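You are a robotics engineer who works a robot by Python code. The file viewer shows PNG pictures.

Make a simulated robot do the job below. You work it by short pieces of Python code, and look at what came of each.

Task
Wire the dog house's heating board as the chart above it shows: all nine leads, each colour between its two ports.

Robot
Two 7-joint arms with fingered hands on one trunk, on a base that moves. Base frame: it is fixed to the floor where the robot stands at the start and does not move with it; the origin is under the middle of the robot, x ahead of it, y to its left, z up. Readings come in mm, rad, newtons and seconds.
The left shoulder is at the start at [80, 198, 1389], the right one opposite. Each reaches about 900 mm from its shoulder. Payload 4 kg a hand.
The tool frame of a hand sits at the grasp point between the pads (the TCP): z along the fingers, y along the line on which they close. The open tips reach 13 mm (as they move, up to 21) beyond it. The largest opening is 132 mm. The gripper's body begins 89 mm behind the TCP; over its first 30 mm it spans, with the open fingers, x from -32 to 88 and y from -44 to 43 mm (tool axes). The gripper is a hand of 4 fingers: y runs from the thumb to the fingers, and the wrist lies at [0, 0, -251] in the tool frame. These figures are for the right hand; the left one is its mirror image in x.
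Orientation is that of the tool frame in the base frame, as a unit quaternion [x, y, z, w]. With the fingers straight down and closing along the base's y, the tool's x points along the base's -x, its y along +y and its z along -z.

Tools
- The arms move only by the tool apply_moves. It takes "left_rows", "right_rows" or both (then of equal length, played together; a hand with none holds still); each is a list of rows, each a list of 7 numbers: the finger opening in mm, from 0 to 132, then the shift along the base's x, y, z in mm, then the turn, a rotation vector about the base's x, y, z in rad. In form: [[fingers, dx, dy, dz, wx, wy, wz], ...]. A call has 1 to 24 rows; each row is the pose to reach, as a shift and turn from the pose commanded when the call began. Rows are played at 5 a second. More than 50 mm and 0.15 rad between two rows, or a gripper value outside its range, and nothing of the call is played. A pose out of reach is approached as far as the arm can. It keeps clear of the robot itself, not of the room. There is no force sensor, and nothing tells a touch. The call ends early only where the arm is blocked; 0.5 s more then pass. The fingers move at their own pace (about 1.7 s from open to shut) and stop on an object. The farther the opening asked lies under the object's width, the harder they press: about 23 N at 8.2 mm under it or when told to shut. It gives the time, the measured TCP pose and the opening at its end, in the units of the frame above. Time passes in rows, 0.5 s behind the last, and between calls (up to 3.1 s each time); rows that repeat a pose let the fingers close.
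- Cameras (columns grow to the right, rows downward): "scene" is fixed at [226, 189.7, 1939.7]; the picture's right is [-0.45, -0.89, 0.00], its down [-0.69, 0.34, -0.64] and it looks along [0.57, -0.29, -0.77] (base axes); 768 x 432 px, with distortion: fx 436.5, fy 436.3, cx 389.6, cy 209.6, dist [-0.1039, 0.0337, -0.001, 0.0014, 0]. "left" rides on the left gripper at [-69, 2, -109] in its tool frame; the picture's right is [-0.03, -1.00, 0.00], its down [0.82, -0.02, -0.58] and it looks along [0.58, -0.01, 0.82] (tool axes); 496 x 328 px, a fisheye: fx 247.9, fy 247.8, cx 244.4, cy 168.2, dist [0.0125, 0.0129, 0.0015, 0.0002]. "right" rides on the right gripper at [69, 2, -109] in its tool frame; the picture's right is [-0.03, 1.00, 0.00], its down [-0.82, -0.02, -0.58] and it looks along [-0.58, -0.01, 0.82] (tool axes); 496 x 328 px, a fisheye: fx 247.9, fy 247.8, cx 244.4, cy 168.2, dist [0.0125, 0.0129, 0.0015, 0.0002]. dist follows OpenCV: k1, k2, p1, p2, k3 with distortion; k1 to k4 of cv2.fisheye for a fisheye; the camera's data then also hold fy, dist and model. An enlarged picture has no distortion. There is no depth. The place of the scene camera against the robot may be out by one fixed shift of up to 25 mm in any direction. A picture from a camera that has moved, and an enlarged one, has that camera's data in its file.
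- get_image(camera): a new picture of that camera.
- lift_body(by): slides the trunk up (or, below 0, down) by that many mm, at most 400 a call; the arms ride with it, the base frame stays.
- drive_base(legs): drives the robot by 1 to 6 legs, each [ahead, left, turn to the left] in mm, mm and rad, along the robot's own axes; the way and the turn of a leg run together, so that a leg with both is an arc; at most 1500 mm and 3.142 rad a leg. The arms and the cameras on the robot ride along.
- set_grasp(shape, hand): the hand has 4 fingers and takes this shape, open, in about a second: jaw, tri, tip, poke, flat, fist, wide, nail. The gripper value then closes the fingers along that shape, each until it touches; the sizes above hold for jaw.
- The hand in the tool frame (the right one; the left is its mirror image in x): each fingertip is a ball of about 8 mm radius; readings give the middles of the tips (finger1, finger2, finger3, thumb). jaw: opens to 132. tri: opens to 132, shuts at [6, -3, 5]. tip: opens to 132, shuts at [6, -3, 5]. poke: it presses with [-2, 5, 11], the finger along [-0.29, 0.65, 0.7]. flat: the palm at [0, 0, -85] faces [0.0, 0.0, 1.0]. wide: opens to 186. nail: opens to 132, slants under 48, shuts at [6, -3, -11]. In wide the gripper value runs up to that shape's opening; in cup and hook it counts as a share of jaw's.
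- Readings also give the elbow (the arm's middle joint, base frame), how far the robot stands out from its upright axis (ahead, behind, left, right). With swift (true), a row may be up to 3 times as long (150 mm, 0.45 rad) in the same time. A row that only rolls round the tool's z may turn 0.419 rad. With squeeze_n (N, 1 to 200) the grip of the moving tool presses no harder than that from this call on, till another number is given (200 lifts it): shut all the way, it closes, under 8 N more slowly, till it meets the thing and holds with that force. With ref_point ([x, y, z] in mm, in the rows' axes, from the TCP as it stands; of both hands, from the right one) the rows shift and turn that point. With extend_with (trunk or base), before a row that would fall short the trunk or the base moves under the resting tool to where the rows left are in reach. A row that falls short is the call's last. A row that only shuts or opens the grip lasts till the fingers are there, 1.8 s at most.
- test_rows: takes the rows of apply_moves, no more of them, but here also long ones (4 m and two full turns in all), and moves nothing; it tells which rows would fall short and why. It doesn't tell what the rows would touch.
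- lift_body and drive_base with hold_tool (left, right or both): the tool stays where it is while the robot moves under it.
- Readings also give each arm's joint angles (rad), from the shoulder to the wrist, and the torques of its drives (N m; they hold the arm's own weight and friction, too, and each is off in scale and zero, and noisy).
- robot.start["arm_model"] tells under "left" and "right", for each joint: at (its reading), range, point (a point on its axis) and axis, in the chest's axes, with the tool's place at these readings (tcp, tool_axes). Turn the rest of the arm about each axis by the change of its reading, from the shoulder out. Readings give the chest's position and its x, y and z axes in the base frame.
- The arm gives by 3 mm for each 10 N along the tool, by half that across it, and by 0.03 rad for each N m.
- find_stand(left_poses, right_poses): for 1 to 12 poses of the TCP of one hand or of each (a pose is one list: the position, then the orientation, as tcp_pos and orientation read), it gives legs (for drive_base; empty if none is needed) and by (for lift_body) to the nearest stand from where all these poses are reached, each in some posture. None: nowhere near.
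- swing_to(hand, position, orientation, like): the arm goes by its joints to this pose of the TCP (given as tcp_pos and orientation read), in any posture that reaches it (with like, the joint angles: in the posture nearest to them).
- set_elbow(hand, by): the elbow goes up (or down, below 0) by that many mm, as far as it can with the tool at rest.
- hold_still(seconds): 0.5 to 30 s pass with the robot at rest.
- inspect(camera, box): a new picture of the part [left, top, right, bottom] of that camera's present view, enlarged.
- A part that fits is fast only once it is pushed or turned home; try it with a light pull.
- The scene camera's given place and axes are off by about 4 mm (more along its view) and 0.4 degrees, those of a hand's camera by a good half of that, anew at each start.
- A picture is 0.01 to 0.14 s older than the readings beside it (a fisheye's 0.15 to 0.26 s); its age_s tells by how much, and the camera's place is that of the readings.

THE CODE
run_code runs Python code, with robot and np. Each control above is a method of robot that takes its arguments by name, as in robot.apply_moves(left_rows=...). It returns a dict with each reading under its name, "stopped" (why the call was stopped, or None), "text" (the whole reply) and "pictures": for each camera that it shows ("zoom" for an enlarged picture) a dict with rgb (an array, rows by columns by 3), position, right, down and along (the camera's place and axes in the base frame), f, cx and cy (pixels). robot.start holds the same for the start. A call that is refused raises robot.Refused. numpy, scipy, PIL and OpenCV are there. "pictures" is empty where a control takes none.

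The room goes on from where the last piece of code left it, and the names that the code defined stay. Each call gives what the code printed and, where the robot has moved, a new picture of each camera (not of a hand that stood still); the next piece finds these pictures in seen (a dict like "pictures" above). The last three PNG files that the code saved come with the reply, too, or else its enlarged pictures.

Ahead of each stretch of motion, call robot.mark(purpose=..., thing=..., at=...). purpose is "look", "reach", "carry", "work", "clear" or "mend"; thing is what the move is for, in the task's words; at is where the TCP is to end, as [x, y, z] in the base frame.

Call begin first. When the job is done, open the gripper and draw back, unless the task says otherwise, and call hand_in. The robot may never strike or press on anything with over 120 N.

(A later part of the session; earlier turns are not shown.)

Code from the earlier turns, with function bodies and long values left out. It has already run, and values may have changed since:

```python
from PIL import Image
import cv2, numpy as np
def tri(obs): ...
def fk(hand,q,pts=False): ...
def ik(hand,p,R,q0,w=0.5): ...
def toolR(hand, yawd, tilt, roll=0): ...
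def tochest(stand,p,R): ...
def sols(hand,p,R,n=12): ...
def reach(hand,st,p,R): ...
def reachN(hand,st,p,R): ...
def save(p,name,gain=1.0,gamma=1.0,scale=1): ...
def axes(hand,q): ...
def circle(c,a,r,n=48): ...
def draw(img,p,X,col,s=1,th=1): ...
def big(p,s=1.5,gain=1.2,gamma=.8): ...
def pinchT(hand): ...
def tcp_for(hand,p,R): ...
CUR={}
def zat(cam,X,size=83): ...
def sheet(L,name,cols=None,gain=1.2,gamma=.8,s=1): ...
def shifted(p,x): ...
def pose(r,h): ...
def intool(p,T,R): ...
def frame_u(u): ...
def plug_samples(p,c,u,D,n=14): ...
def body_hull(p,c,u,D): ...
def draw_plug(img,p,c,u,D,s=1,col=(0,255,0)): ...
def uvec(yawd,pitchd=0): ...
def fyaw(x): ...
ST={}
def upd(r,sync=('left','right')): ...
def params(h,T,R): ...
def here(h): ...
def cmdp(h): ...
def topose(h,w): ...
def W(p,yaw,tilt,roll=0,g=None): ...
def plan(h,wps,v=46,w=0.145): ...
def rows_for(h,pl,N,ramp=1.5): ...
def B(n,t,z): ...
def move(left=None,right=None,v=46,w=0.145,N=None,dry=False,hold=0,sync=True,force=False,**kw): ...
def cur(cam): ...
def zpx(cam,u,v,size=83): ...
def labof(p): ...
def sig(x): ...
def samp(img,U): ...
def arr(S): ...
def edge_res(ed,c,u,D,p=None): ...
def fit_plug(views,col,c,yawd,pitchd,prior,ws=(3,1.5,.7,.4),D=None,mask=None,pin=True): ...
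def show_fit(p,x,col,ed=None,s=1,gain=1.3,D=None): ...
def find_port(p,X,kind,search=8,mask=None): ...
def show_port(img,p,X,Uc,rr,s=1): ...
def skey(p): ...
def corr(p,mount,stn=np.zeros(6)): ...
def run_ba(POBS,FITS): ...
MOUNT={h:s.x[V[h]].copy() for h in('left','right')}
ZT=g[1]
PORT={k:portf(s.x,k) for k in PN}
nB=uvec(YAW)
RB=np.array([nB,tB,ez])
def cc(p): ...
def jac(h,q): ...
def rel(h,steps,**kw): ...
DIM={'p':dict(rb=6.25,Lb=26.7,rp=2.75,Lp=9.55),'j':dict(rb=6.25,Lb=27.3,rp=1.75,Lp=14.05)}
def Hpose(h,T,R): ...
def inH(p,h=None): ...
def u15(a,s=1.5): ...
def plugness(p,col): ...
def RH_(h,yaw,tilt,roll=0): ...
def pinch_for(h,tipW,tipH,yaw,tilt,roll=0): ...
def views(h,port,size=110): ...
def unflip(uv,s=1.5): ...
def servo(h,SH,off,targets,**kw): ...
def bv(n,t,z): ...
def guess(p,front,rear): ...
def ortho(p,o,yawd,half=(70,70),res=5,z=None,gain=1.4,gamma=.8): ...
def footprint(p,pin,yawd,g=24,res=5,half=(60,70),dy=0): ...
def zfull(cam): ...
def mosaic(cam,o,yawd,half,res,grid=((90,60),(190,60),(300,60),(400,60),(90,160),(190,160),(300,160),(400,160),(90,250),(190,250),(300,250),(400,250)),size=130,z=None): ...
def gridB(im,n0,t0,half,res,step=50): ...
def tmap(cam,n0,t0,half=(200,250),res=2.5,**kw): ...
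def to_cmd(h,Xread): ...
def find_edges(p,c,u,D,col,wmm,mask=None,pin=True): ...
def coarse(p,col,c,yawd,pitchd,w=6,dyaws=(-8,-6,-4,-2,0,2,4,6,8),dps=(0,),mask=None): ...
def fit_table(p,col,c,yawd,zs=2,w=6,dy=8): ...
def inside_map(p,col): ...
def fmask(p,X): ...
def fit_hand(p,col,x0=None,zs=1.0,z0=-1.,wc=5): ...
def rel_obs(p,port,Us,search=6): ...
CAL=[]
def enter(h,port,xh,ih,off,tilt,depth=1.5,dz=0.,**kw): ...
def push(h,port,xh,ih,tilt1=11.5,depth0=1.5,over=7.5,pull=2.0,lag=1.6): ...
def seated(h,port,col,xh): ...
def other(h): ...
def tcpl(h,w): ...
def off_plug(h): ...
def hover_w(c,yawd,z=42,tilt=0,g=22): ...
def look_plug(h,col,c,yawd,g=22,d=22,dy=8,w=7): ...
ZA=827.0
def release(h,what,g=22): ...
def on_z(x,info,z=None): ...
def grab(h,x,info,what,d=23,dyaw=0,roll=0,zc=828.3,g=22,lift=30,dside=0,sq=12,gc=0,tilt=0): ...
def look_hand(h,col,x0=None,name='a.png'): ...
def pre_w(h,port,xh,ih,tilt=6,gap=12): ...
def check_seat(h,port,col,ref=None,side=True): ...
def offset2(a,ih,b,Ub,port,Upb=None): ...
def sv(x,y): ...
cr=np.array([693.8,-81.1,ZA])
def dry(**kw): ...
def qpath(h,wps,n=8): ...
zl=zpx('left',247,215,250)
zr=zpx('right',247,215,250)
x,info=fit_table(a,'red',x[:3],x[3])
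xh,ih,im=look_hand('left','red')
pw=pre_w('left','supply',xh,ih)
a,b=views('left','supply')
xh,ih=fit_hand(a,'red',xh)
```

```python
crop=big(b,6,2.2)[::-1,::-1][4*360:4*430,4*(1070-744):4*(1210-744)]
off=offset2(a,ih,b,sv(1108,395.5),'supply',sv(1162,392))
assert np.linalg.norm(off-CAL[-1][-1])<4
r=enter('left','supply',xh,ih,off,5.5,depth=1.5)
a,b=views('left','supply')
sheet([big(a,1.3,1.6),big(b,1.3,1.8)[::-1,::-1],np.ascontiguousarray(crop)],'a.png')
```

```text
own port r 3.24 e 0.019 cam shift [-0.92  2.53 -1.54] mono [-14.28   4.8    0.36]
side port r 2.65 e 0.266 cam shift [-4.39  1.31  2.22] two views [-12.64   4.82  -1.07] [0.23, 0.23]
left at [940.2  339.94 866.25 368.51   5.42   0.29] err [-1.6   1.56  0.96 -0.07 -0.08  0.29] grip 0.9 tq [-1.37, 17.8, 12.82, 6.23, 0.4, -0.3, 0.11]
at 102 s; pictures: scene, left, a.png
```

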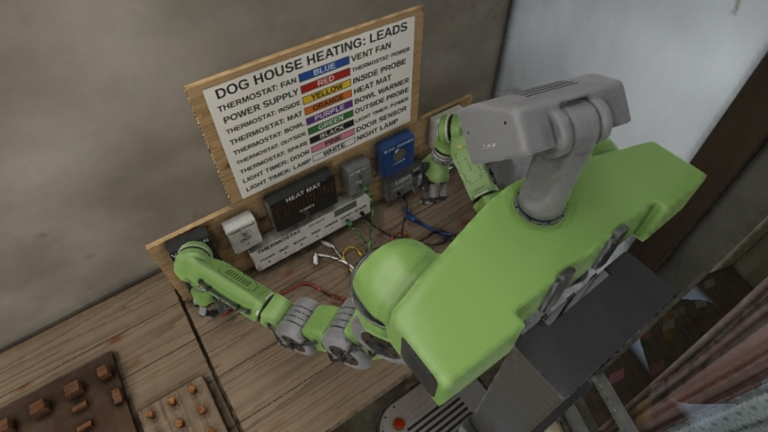

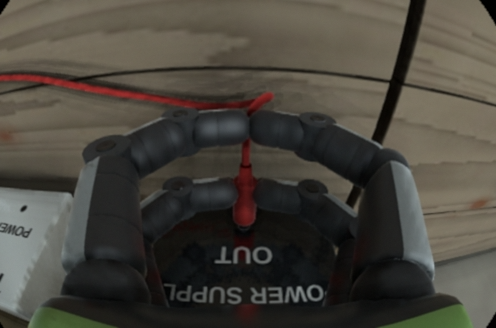

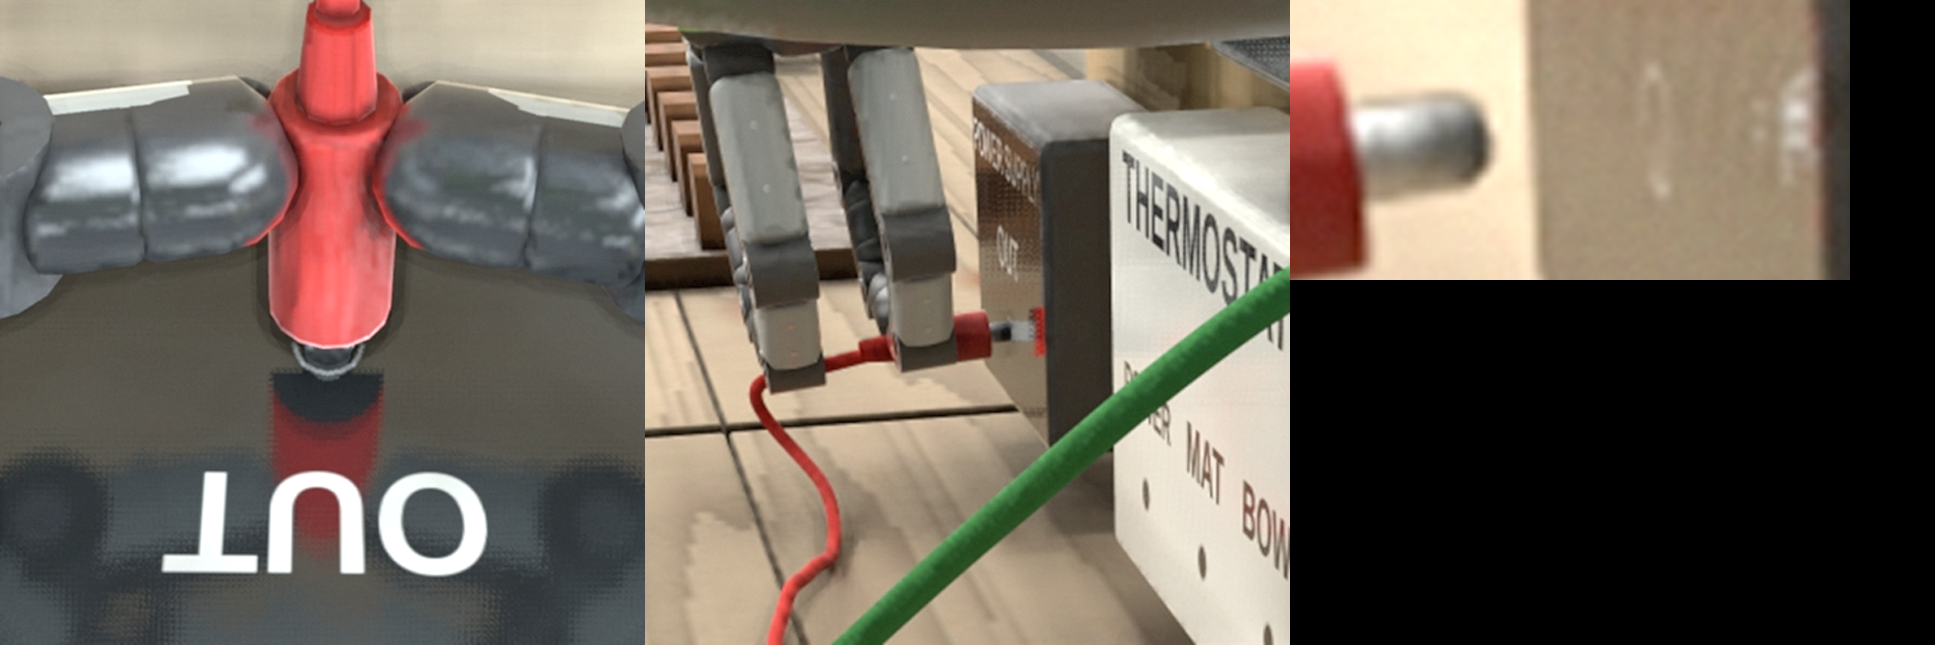

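```python
r=push('left','supply',xh,ih,tilt1=10,depth0=1.5)
a,b=check_seat('left','supply','red')
Image.fromarray(tmap('right',740,-250,(220,330),2.0,grid=((330,50),(420,50),(330,130),(420,130),(250,170),(330,200),(420,200),(300,250),(460,100)),size=110)).save('b.png')
```

```text
left at [947.68 340.87 869.83 368.42   9.9    0.19] err [ 2.62  1.98  1.52 -0.16 -0.1   0.19] grip 0.5 tq [0.27, 14.33, 11.77, 5.88, -0.15, 0.52, 0.0]
at 105 s; pictures: scene, left, a.png, b.png
```

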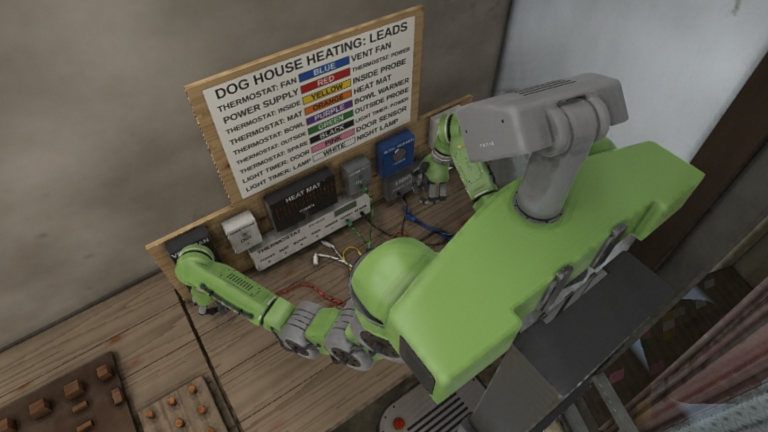

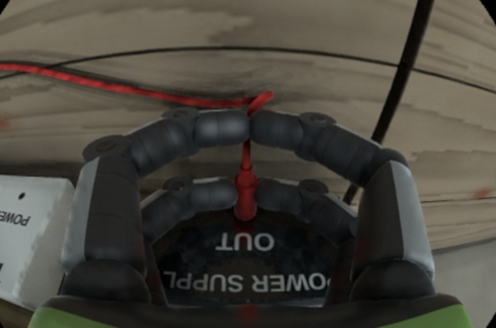

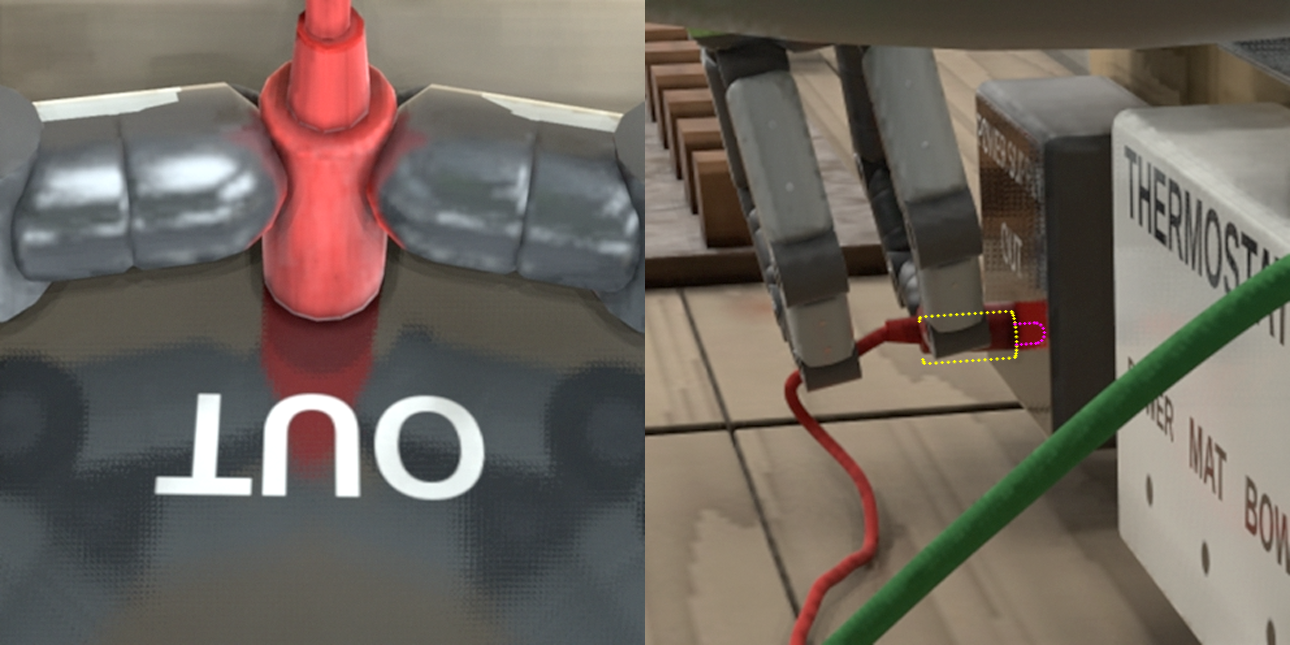

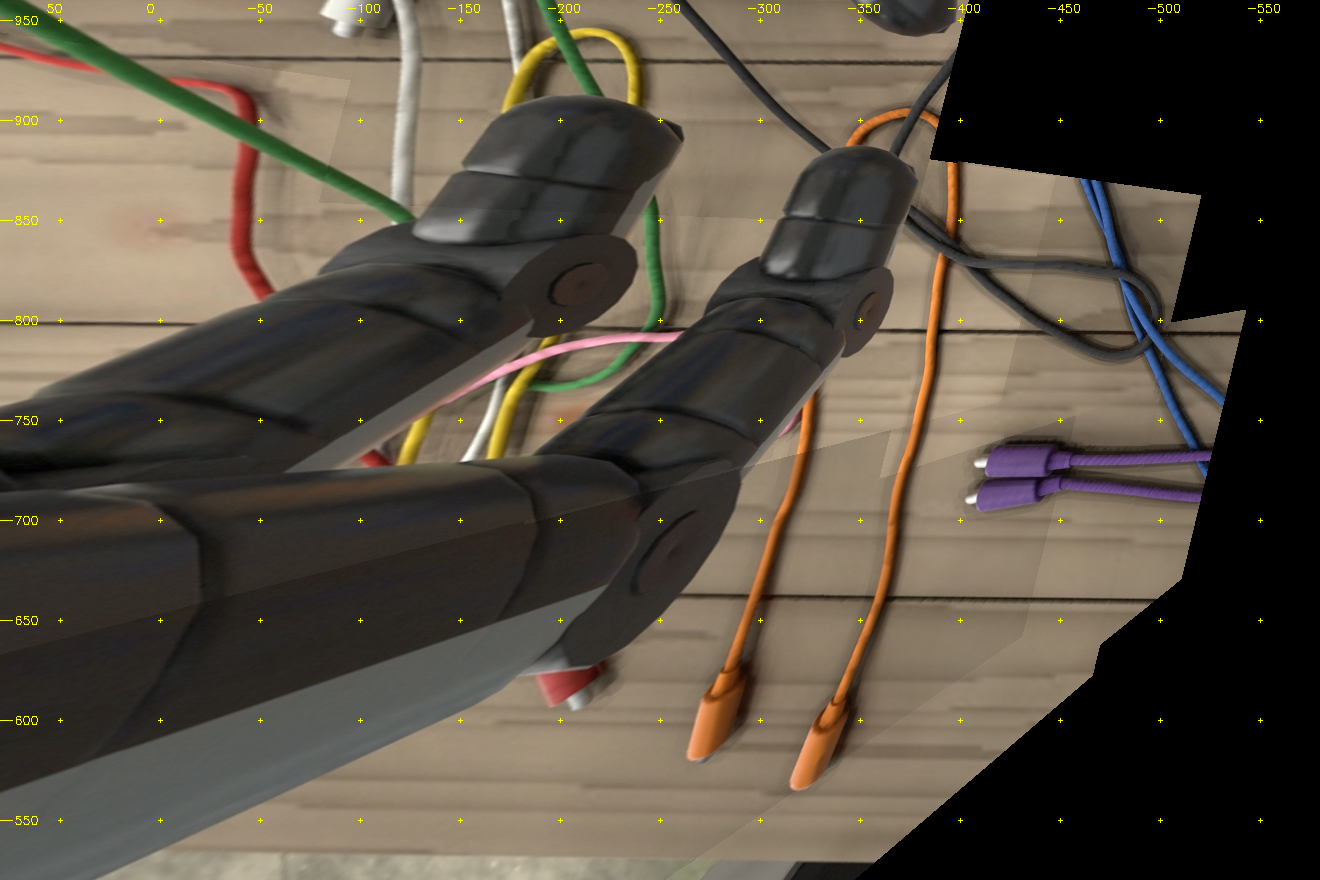

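```python
r=release('left','red lead plug in POWER SUPPLY')
cr=B(620,-208,ZA);hw=hover_w(cr,205,z=50)
robot.mark(purpose='reach',thing='second red lead plug',at=tcpl('left',hw))
wp=off_plug('left')+[W(B(900,130,905),335,5),W(B(760,-90,900),255,0),hw]
dry(left=wp);qpath('left',wp,5)
```

```text
left at [946.27 341.21 870.33 368.54   9.91   0.18] err [-0.77  2.01  2.02 -0.04 -0.09  0.18] grip 21.9 tq [-0.32, 15.23, 11.94, 5.67, 0.0, 0.07, 0.03]
22 every row is in reach
[909. 139. 905.] [340.   6.] [ 0.49  0.1   0.65  1.23  2.25  2.49 -0.37] 0 j3 [ 489.  -43. 1154.] elbow [ 613.   22. 1055.]
[848.  57. 904.] [306.   2.] [ 0.36 -0.28  0.99  1.27  2.12  2.6  -0.93] 0 j3 [ 431.  -67. 1159.] elbow [ 559.  -20. 1055.]
[792. -43. 902.] [273.   0.] [ 0.09 -0.59  1.14  1.41  2.09  2.59 -1.25] 0 j3 [ 381.  -59. 1181.] elbow [ 500.  -49. 1057.]
[ 727. -128.  896.] [239.   0.] [-0.23 -0.8   1.17  1.57  2.14  2.52 -1.47] 0 j3 [ 357.  -23. 1203.] elbow [ 449.  -45. 1060.]
[ 649. -200.  878.] [205.   0.] [-0.63 -0.9   1.1   1.68  2.22  2.41 -1.57] 0 j3 [ 369.   27. 1216.] elbow [ 425.  -15. 1059.]
at 106 s; pictures: scene, left
```

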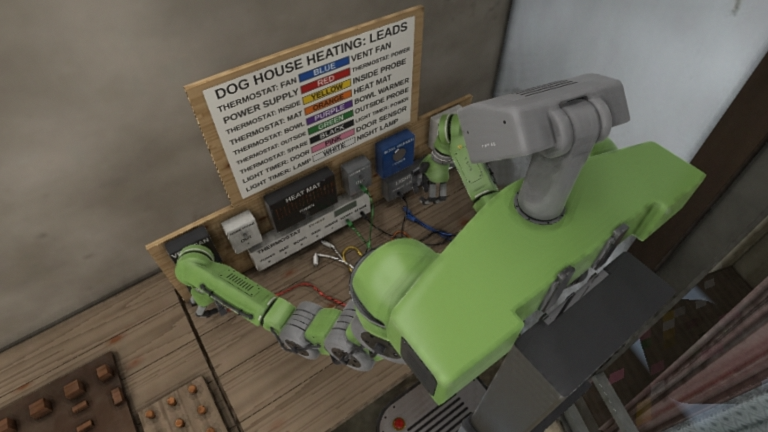

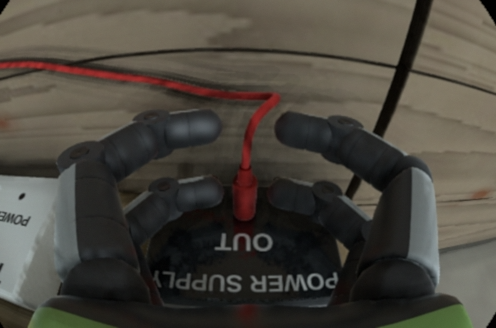

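```python
r=move(left=wp,sync=False)
cur('left');Image.fromarray(tmap('left',680,-150,(170,230),2.6,size=140)).save('b.png')
sheet([big(zat('right',PORT['supply']-15*nB,30),1.2,1.8)[::-1,::-1]],'c.png') if cur('right') else None
```

```text
left n 22 at [669.96 -94.3  880.94 204.71   0.14   0.09] err [-2.12  1.51  2.75 -0.29  0.14  0.09] grip 21.9
at 111 s; pictures: scene, left, b.png, c.png
```

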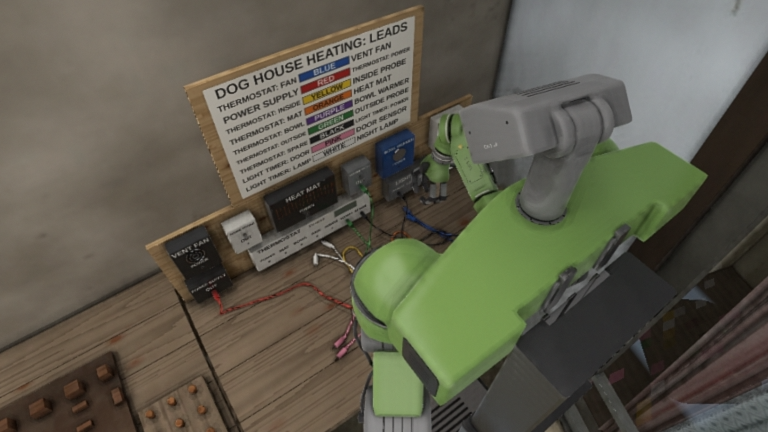

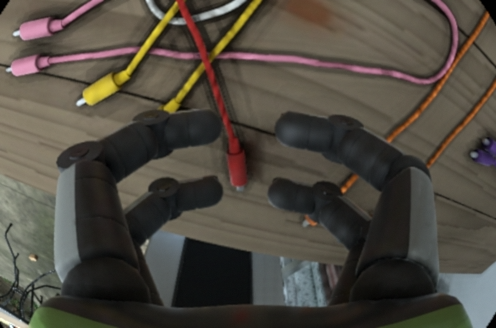

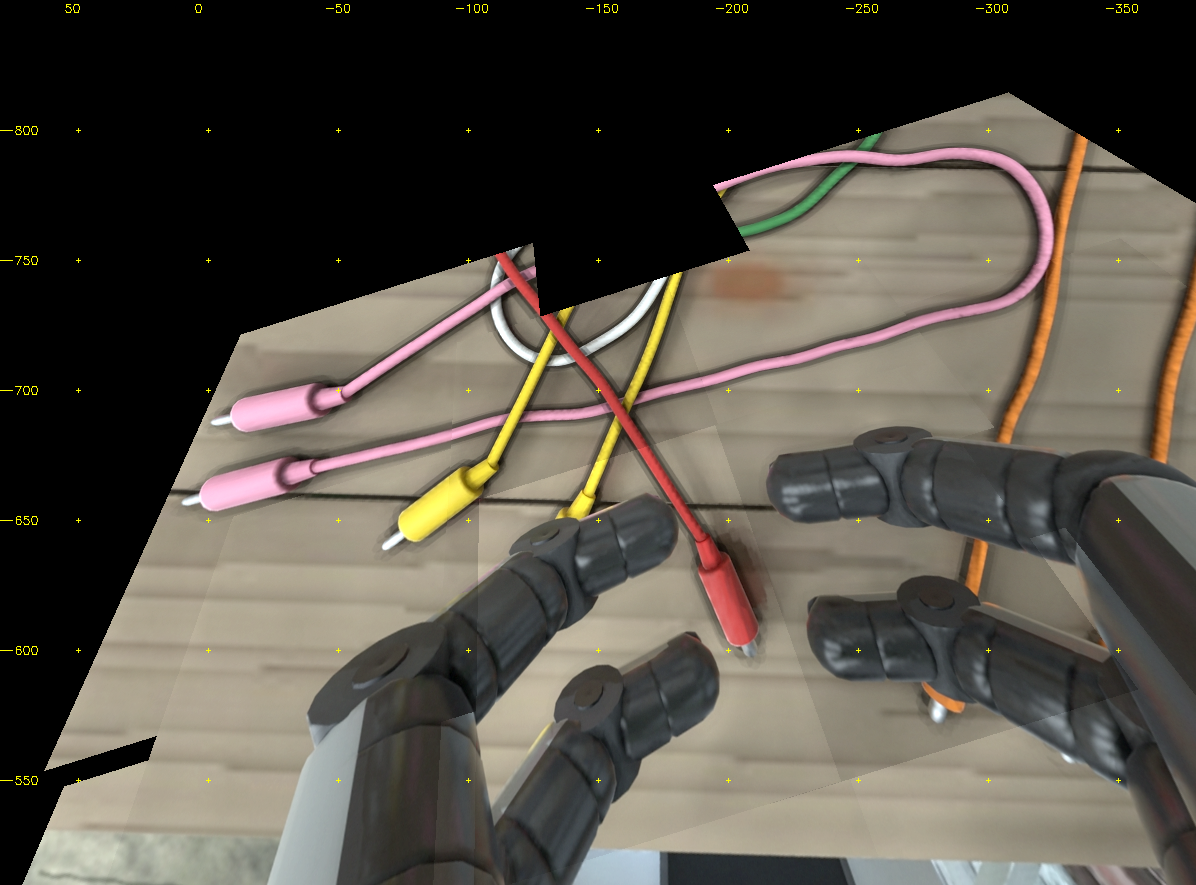

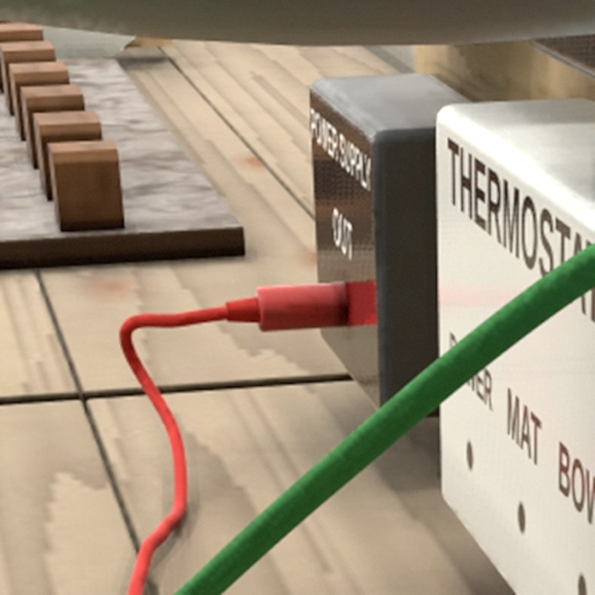

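```python
x,info=look_plug('left','red',B(607,-205,ZA),212,w=8,g=20)
```

```text
red fit [ 636.86 -105.69  828.42  212.22   -0.56] rms 0.64 n 59 score 0.41 sd [0.37 0.18 0.45]
at 111 s; pictures: a.png
```

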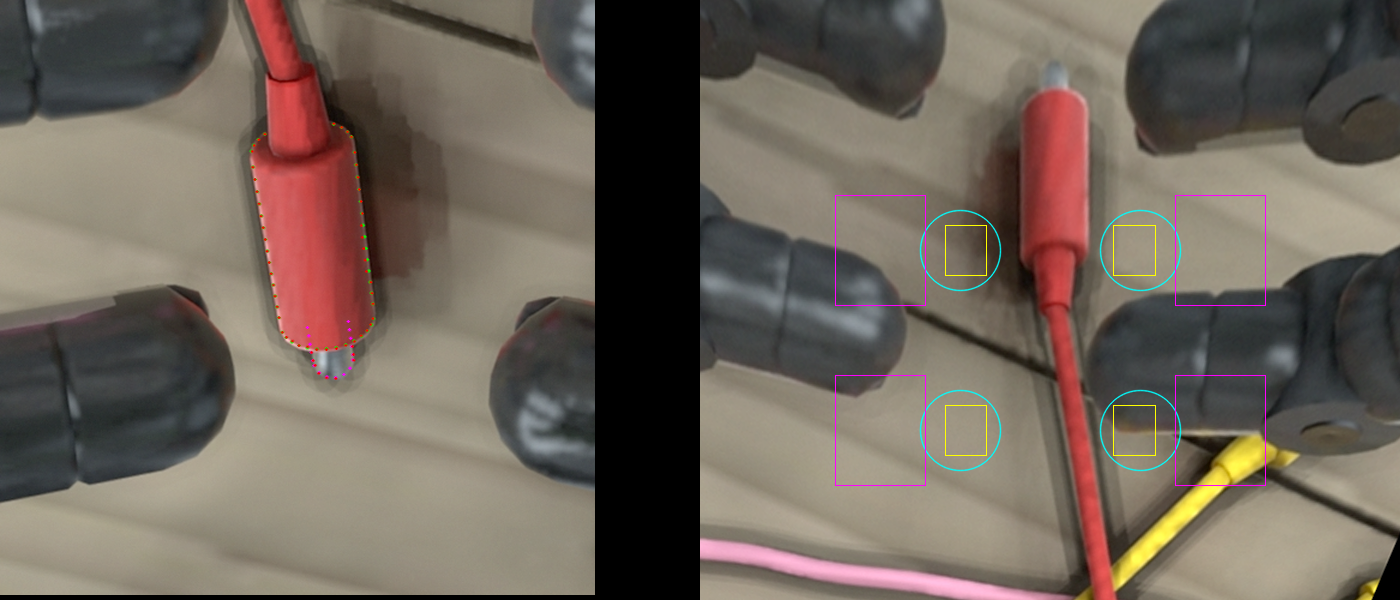

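```python
ZC={'left':827.2,'right':828.3}
r=grab('left',x,info,'second red lead plug',g=20,d=23,lift=46,zc=ZC['left'],dyaw=1)
xh,ih,im=look_hand('left','red');sheet([im],'b.png')
assert abs(xh[3])<12 and abs(xh[4])<12 and 14<xh[0]<26 and ih['rms']<1
pw=pre_w('left','T_power',xh,ih)
robot.mark(purpose='carry',thing='red lead plug to THERMOSTAT: POWER',at=tcpl('left',pw))
r=move(left=[W(B(720,-90,898),255,0),W(B(850,15,905),325,3),W(pw[:3]+bv(-18,0,4),pw[3]-3,6),(pw,None)],sync=False)
a,b=views('left','T_power');xh,ih=fit_hand(a,'red',xh)
sheet([show_fit(ih['q'],xh,'red',ih['eds'][0],1.5,1.4),big(b,1.5,1.2)[::-1,::-1]],'a.png')
```

```text
left at [656.83 -92.96 875.69 213.35  -0.04   0.25] err [-0.59  2.45  2.49 -0.15 -0.04  0.25] grip 2.0 tq [-0.91, 1.25, 8.09, 5.23, 0.0, 0.05, 0.01]
red in hand [19.52  1.27 -2.9   1.56 -2.57] sd [0.51 0.06 0.42 0.23 0.86] rms 0.40 n 33 b [ 0.    0.74 -2.03] S [26.31  1.46 -3.21]
left n 20 at [956.98 167.74 867.45 367.13   5.76   0.22] err [-0.32  1.86  1.14 -0.31 -0.24  0.22] grip 1.2
red in hand [18.62  0.7  -2.52  0.72 -2.44] sd [0.53 0.07 0.45 0.26 0.82] rms 0.52 n 29 b [ 0.    0.47 -1.72] S [25.41  0.79 -2.81]
at 120 s; pictures: scene, left, b.png, a.png
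```

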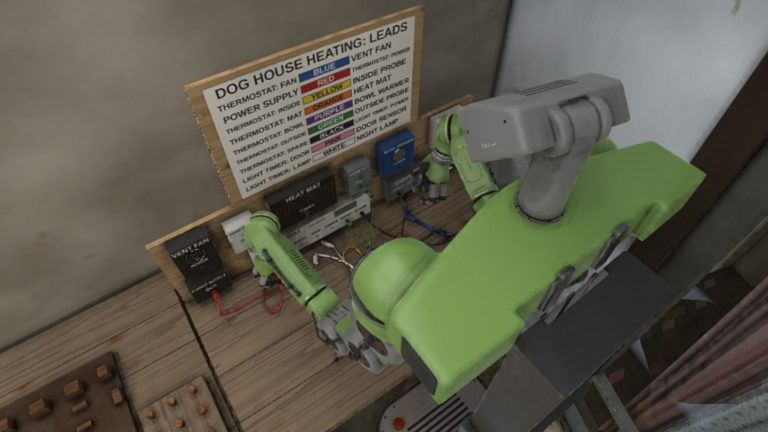

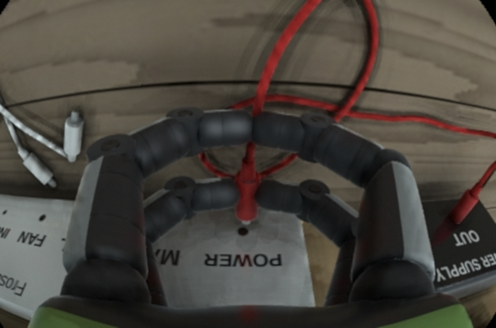

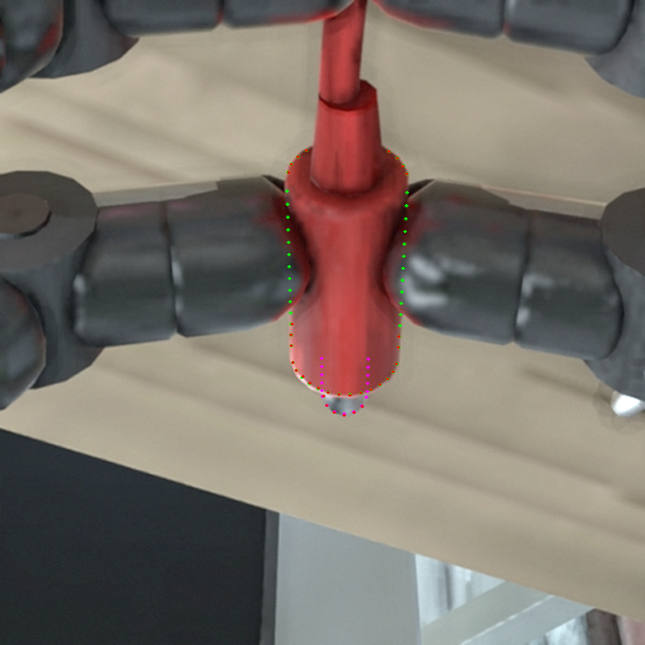

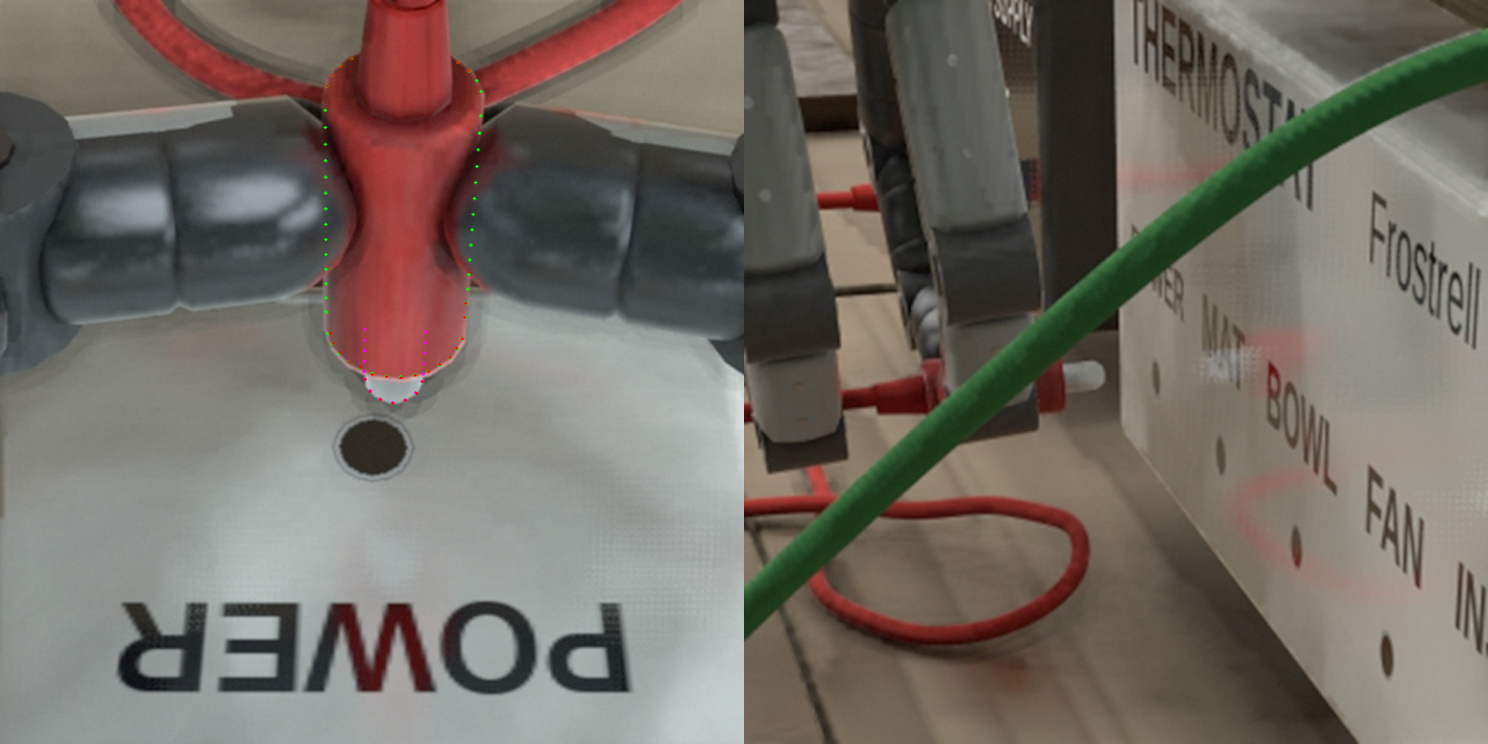

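```python
off=offset2(a,ih,b,sv(1091.5,376),'T_power',sv(1157,378))
assert np.linalg.norm(off-CAL[-1][-1])<4
r=enter('left','T_power',xh,ih,off,7,depth=1.5)
def mouth(h,port,g=1.4):
    a,b=views(h,port);sheet([big(a,1.2,g),big(b,1.2,g)[::-1,::-1]],'a.png');return a,b
a,b=mouth('left','T_power')
```

```text
own port r 3.24 e 0.024 cam shift [-1.    0.88 -1.48] mono [-13.98   1.98   1.36]
side port r 3.22 e 0.227 cam shift [-1.4   0.2  -0.46] two views [-13.19   1.98   0.79] [0.02, 0.02]
left at [970.68 165.63 866.48 368.16   6.9    0.08] err [-1.5  -0.22  1.41 -0.11 -0.1   0.08] grip 1.2 tq [-0.05, 15.02, 11.71, 5.86, 0.11, -0.33, 0.02]
at 121 s; pictures: scene, left, a.png
```

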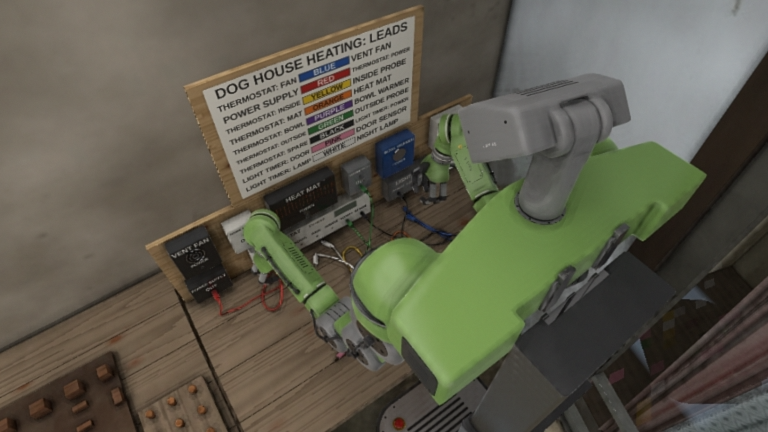

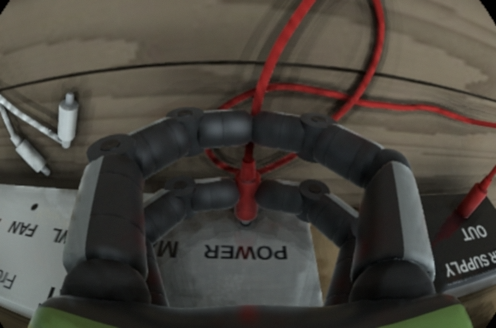

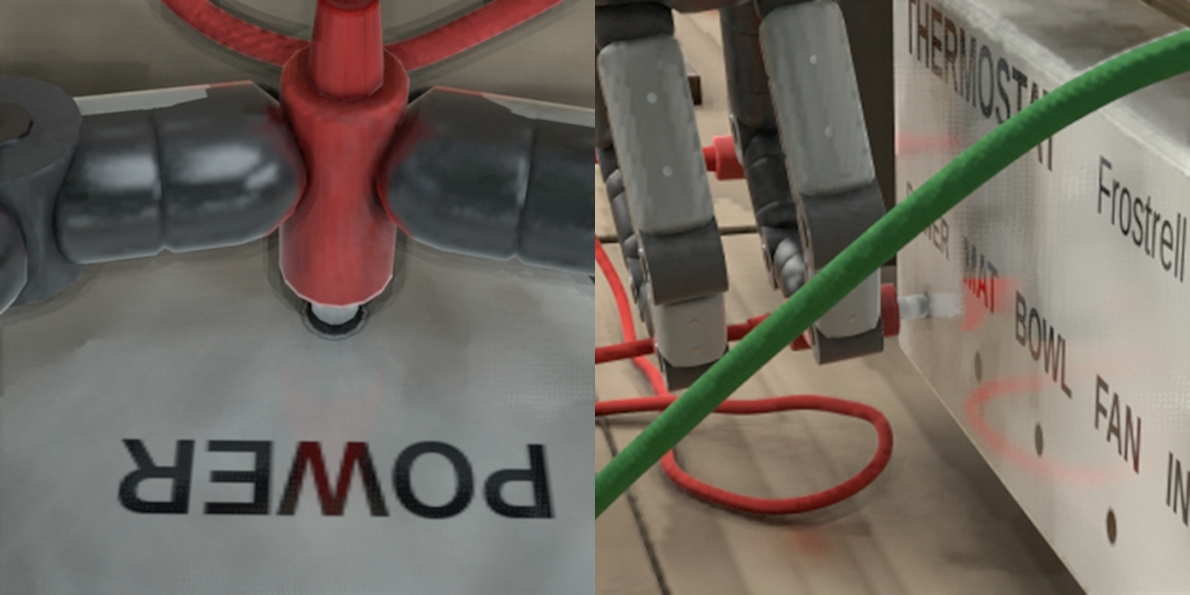

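```python
r=push('left','T_power',xh,ih,tilt1=11.5,depth0=1.5)
a,b=check_seat('left','T_power','red','T_bowl')
sheet([big(zat('right',PORT['T_inside']-10*nB,40),1.2)[::-1,::-1]],'b.png')
```

```text
left at [977.75 167.65 868.41 368.08  11.28   0.12] err [ 2.31  1.28  1.31 -0.2  -0.22  0.12] grip 1.0 tq [-0.38, 11.5, 9.82, 4.86, -0.36, 0.63, 0.06]
at 123 s; pictures: scene, left, a.png, b.png
```

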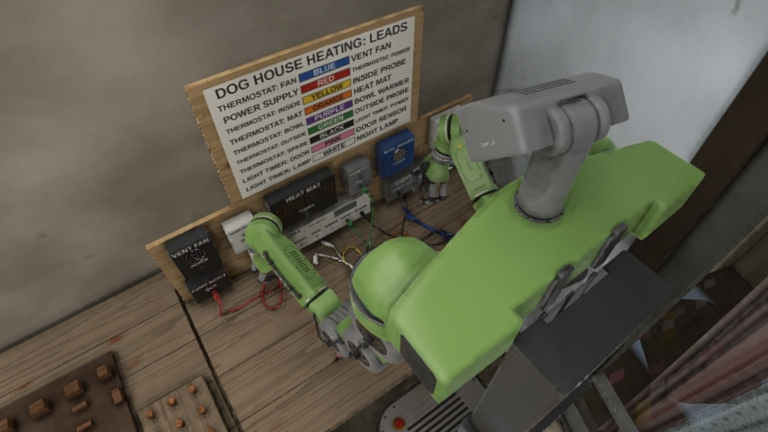

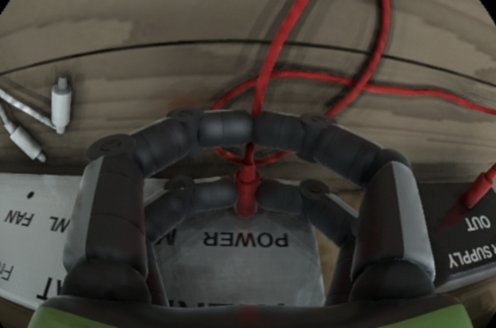

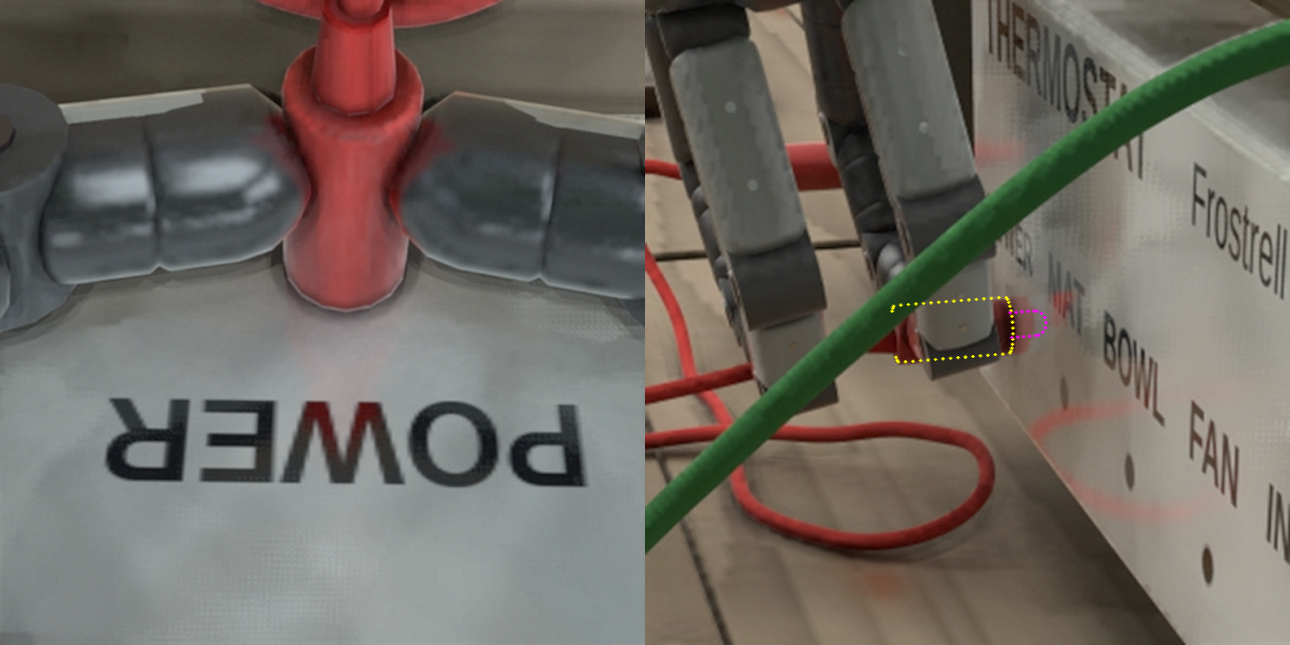

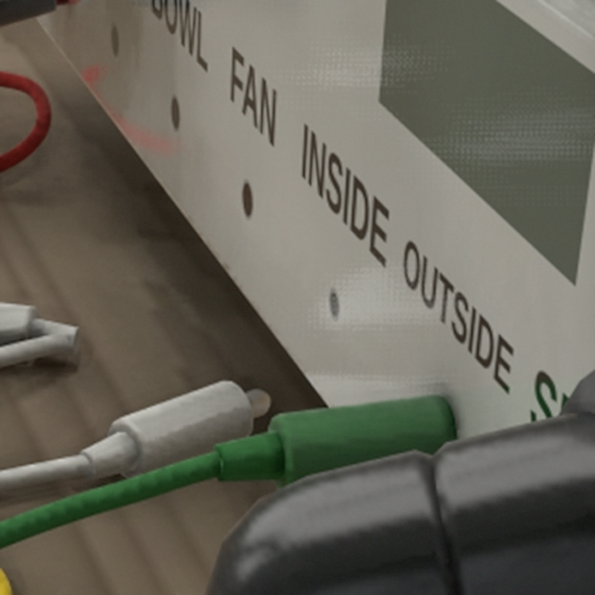

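```python
cur('left');c,yw=guess(cc(CUR['left']),(63,92),(63,124));print(RB@c,yw)
zw_=zpx('left',62,108,70);xw,iw=fit_table(zw_,'white',c,yw,w=6)
r=release('left','red lead plug in THERMOSTAT: POWER')
uw=uvec(xw[3]);pw_=xw[:3]-11*uw;yh=(xw[3]-180)%360;yh+=360*np.round((365-yh)/360)
hw=W(np.r_[(pw_+8*uw)[:2],ZT+8.3+45],yh,0,g=22);robot.mark(purpose='reach',thing='white lead plug',at=tcpl('left',hw))
r=move(left=off_plug('left')+[W(B(960,-35,895),(yh+368)/2,6),hw],v=36,sync=False)
cur('left');a=zat('left',pw_,100);zw=zpx('left',250,140,230);xw,iw=fit_table(a,'white',xw[:3],xw[3],w=6)
uw=uvec(xw[3]);pw_=on_z(xw,iw)-11*uw
sheet([show_fit(iw['q'],xw,'white',iw['eds'][0],1.2,1.1),footprint(cc(zw),pw_,xw[3]+180,g=22,half=(60,70))],'a.png');print(RB@pw_)
```

```text
[ 951.13 -103.37  827.  ] 161.574962288948
white fit [952.54  47.44 828.8  159.88   0.08] rms 0.78 n 53 score 0.34 sd [0.36 0.57 0.67]
left at [976.22 166.87 869.04 368.06  11.39   0.  ] err [-1.19  0.19  1.94 -0.21 -0.11  0.  ] grip 23.0 tq [-0.39, 12.5, 10.79, 5.93, -0.08, 0.1, 0.0]
left n 6 at [954.54  47.17 875.02 339.85  -0.25   0.07] err [-0.82  0.76  1.83 -0.03 -0.25  0.07] grip 23.0
white fit [951.78  45.16 829.65 158.93   0.  ] rms 0.33 n 63 score 0.45 sd [0.27 0.1  0.59]
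[ 957.94 -110.44  827.  ]
at 126 s; pictures: scene, left, a.png
```

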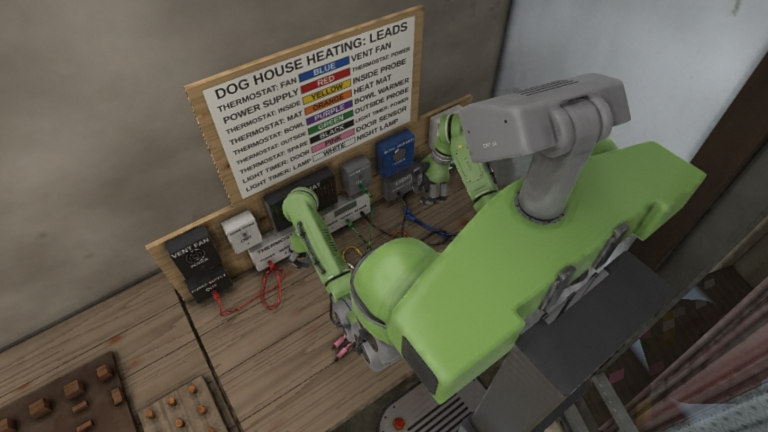

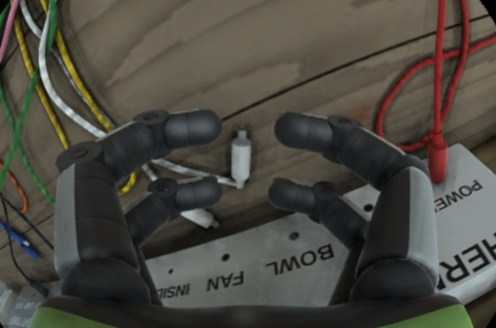

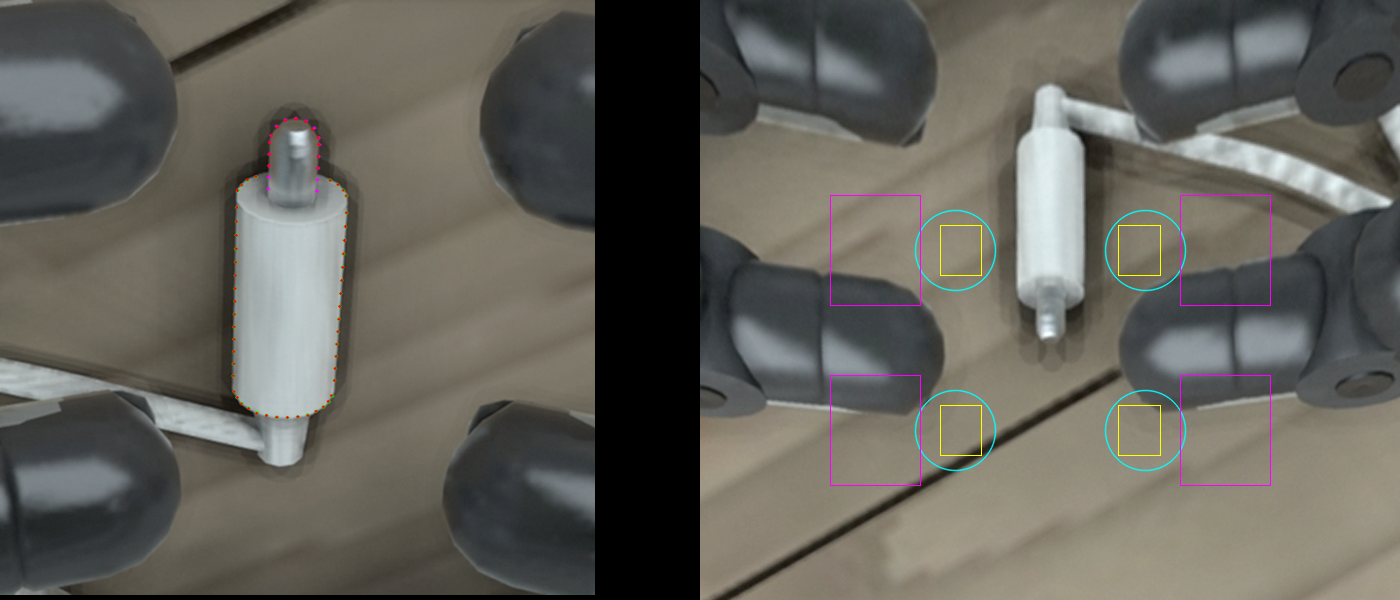

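```python
import inspect as _i
print(DIM)
cur('scene');cur('left');cur('right')
Image.fromarray(tmap('scene',790,-250,(270,480),2.0)).save('a.png')
Image.fromarray(CUR['left']['rgb']).resize((992,656)).save('b.png')
Image.fromarray(CUR['scene']['rgb']).resize((1536,864)).save('c.png')
```

```text
{'p': {'rb': 6.25, 'Lb': 26.7, 'rp': 2.75, 'Lp': 9.55}, 'j': {'rb': 6.25, 'Lb': 27.3, 'rp': 1.75, 'Lp': 14.05}}
at 126 s; pictures: a.png, b.png, c.png
```

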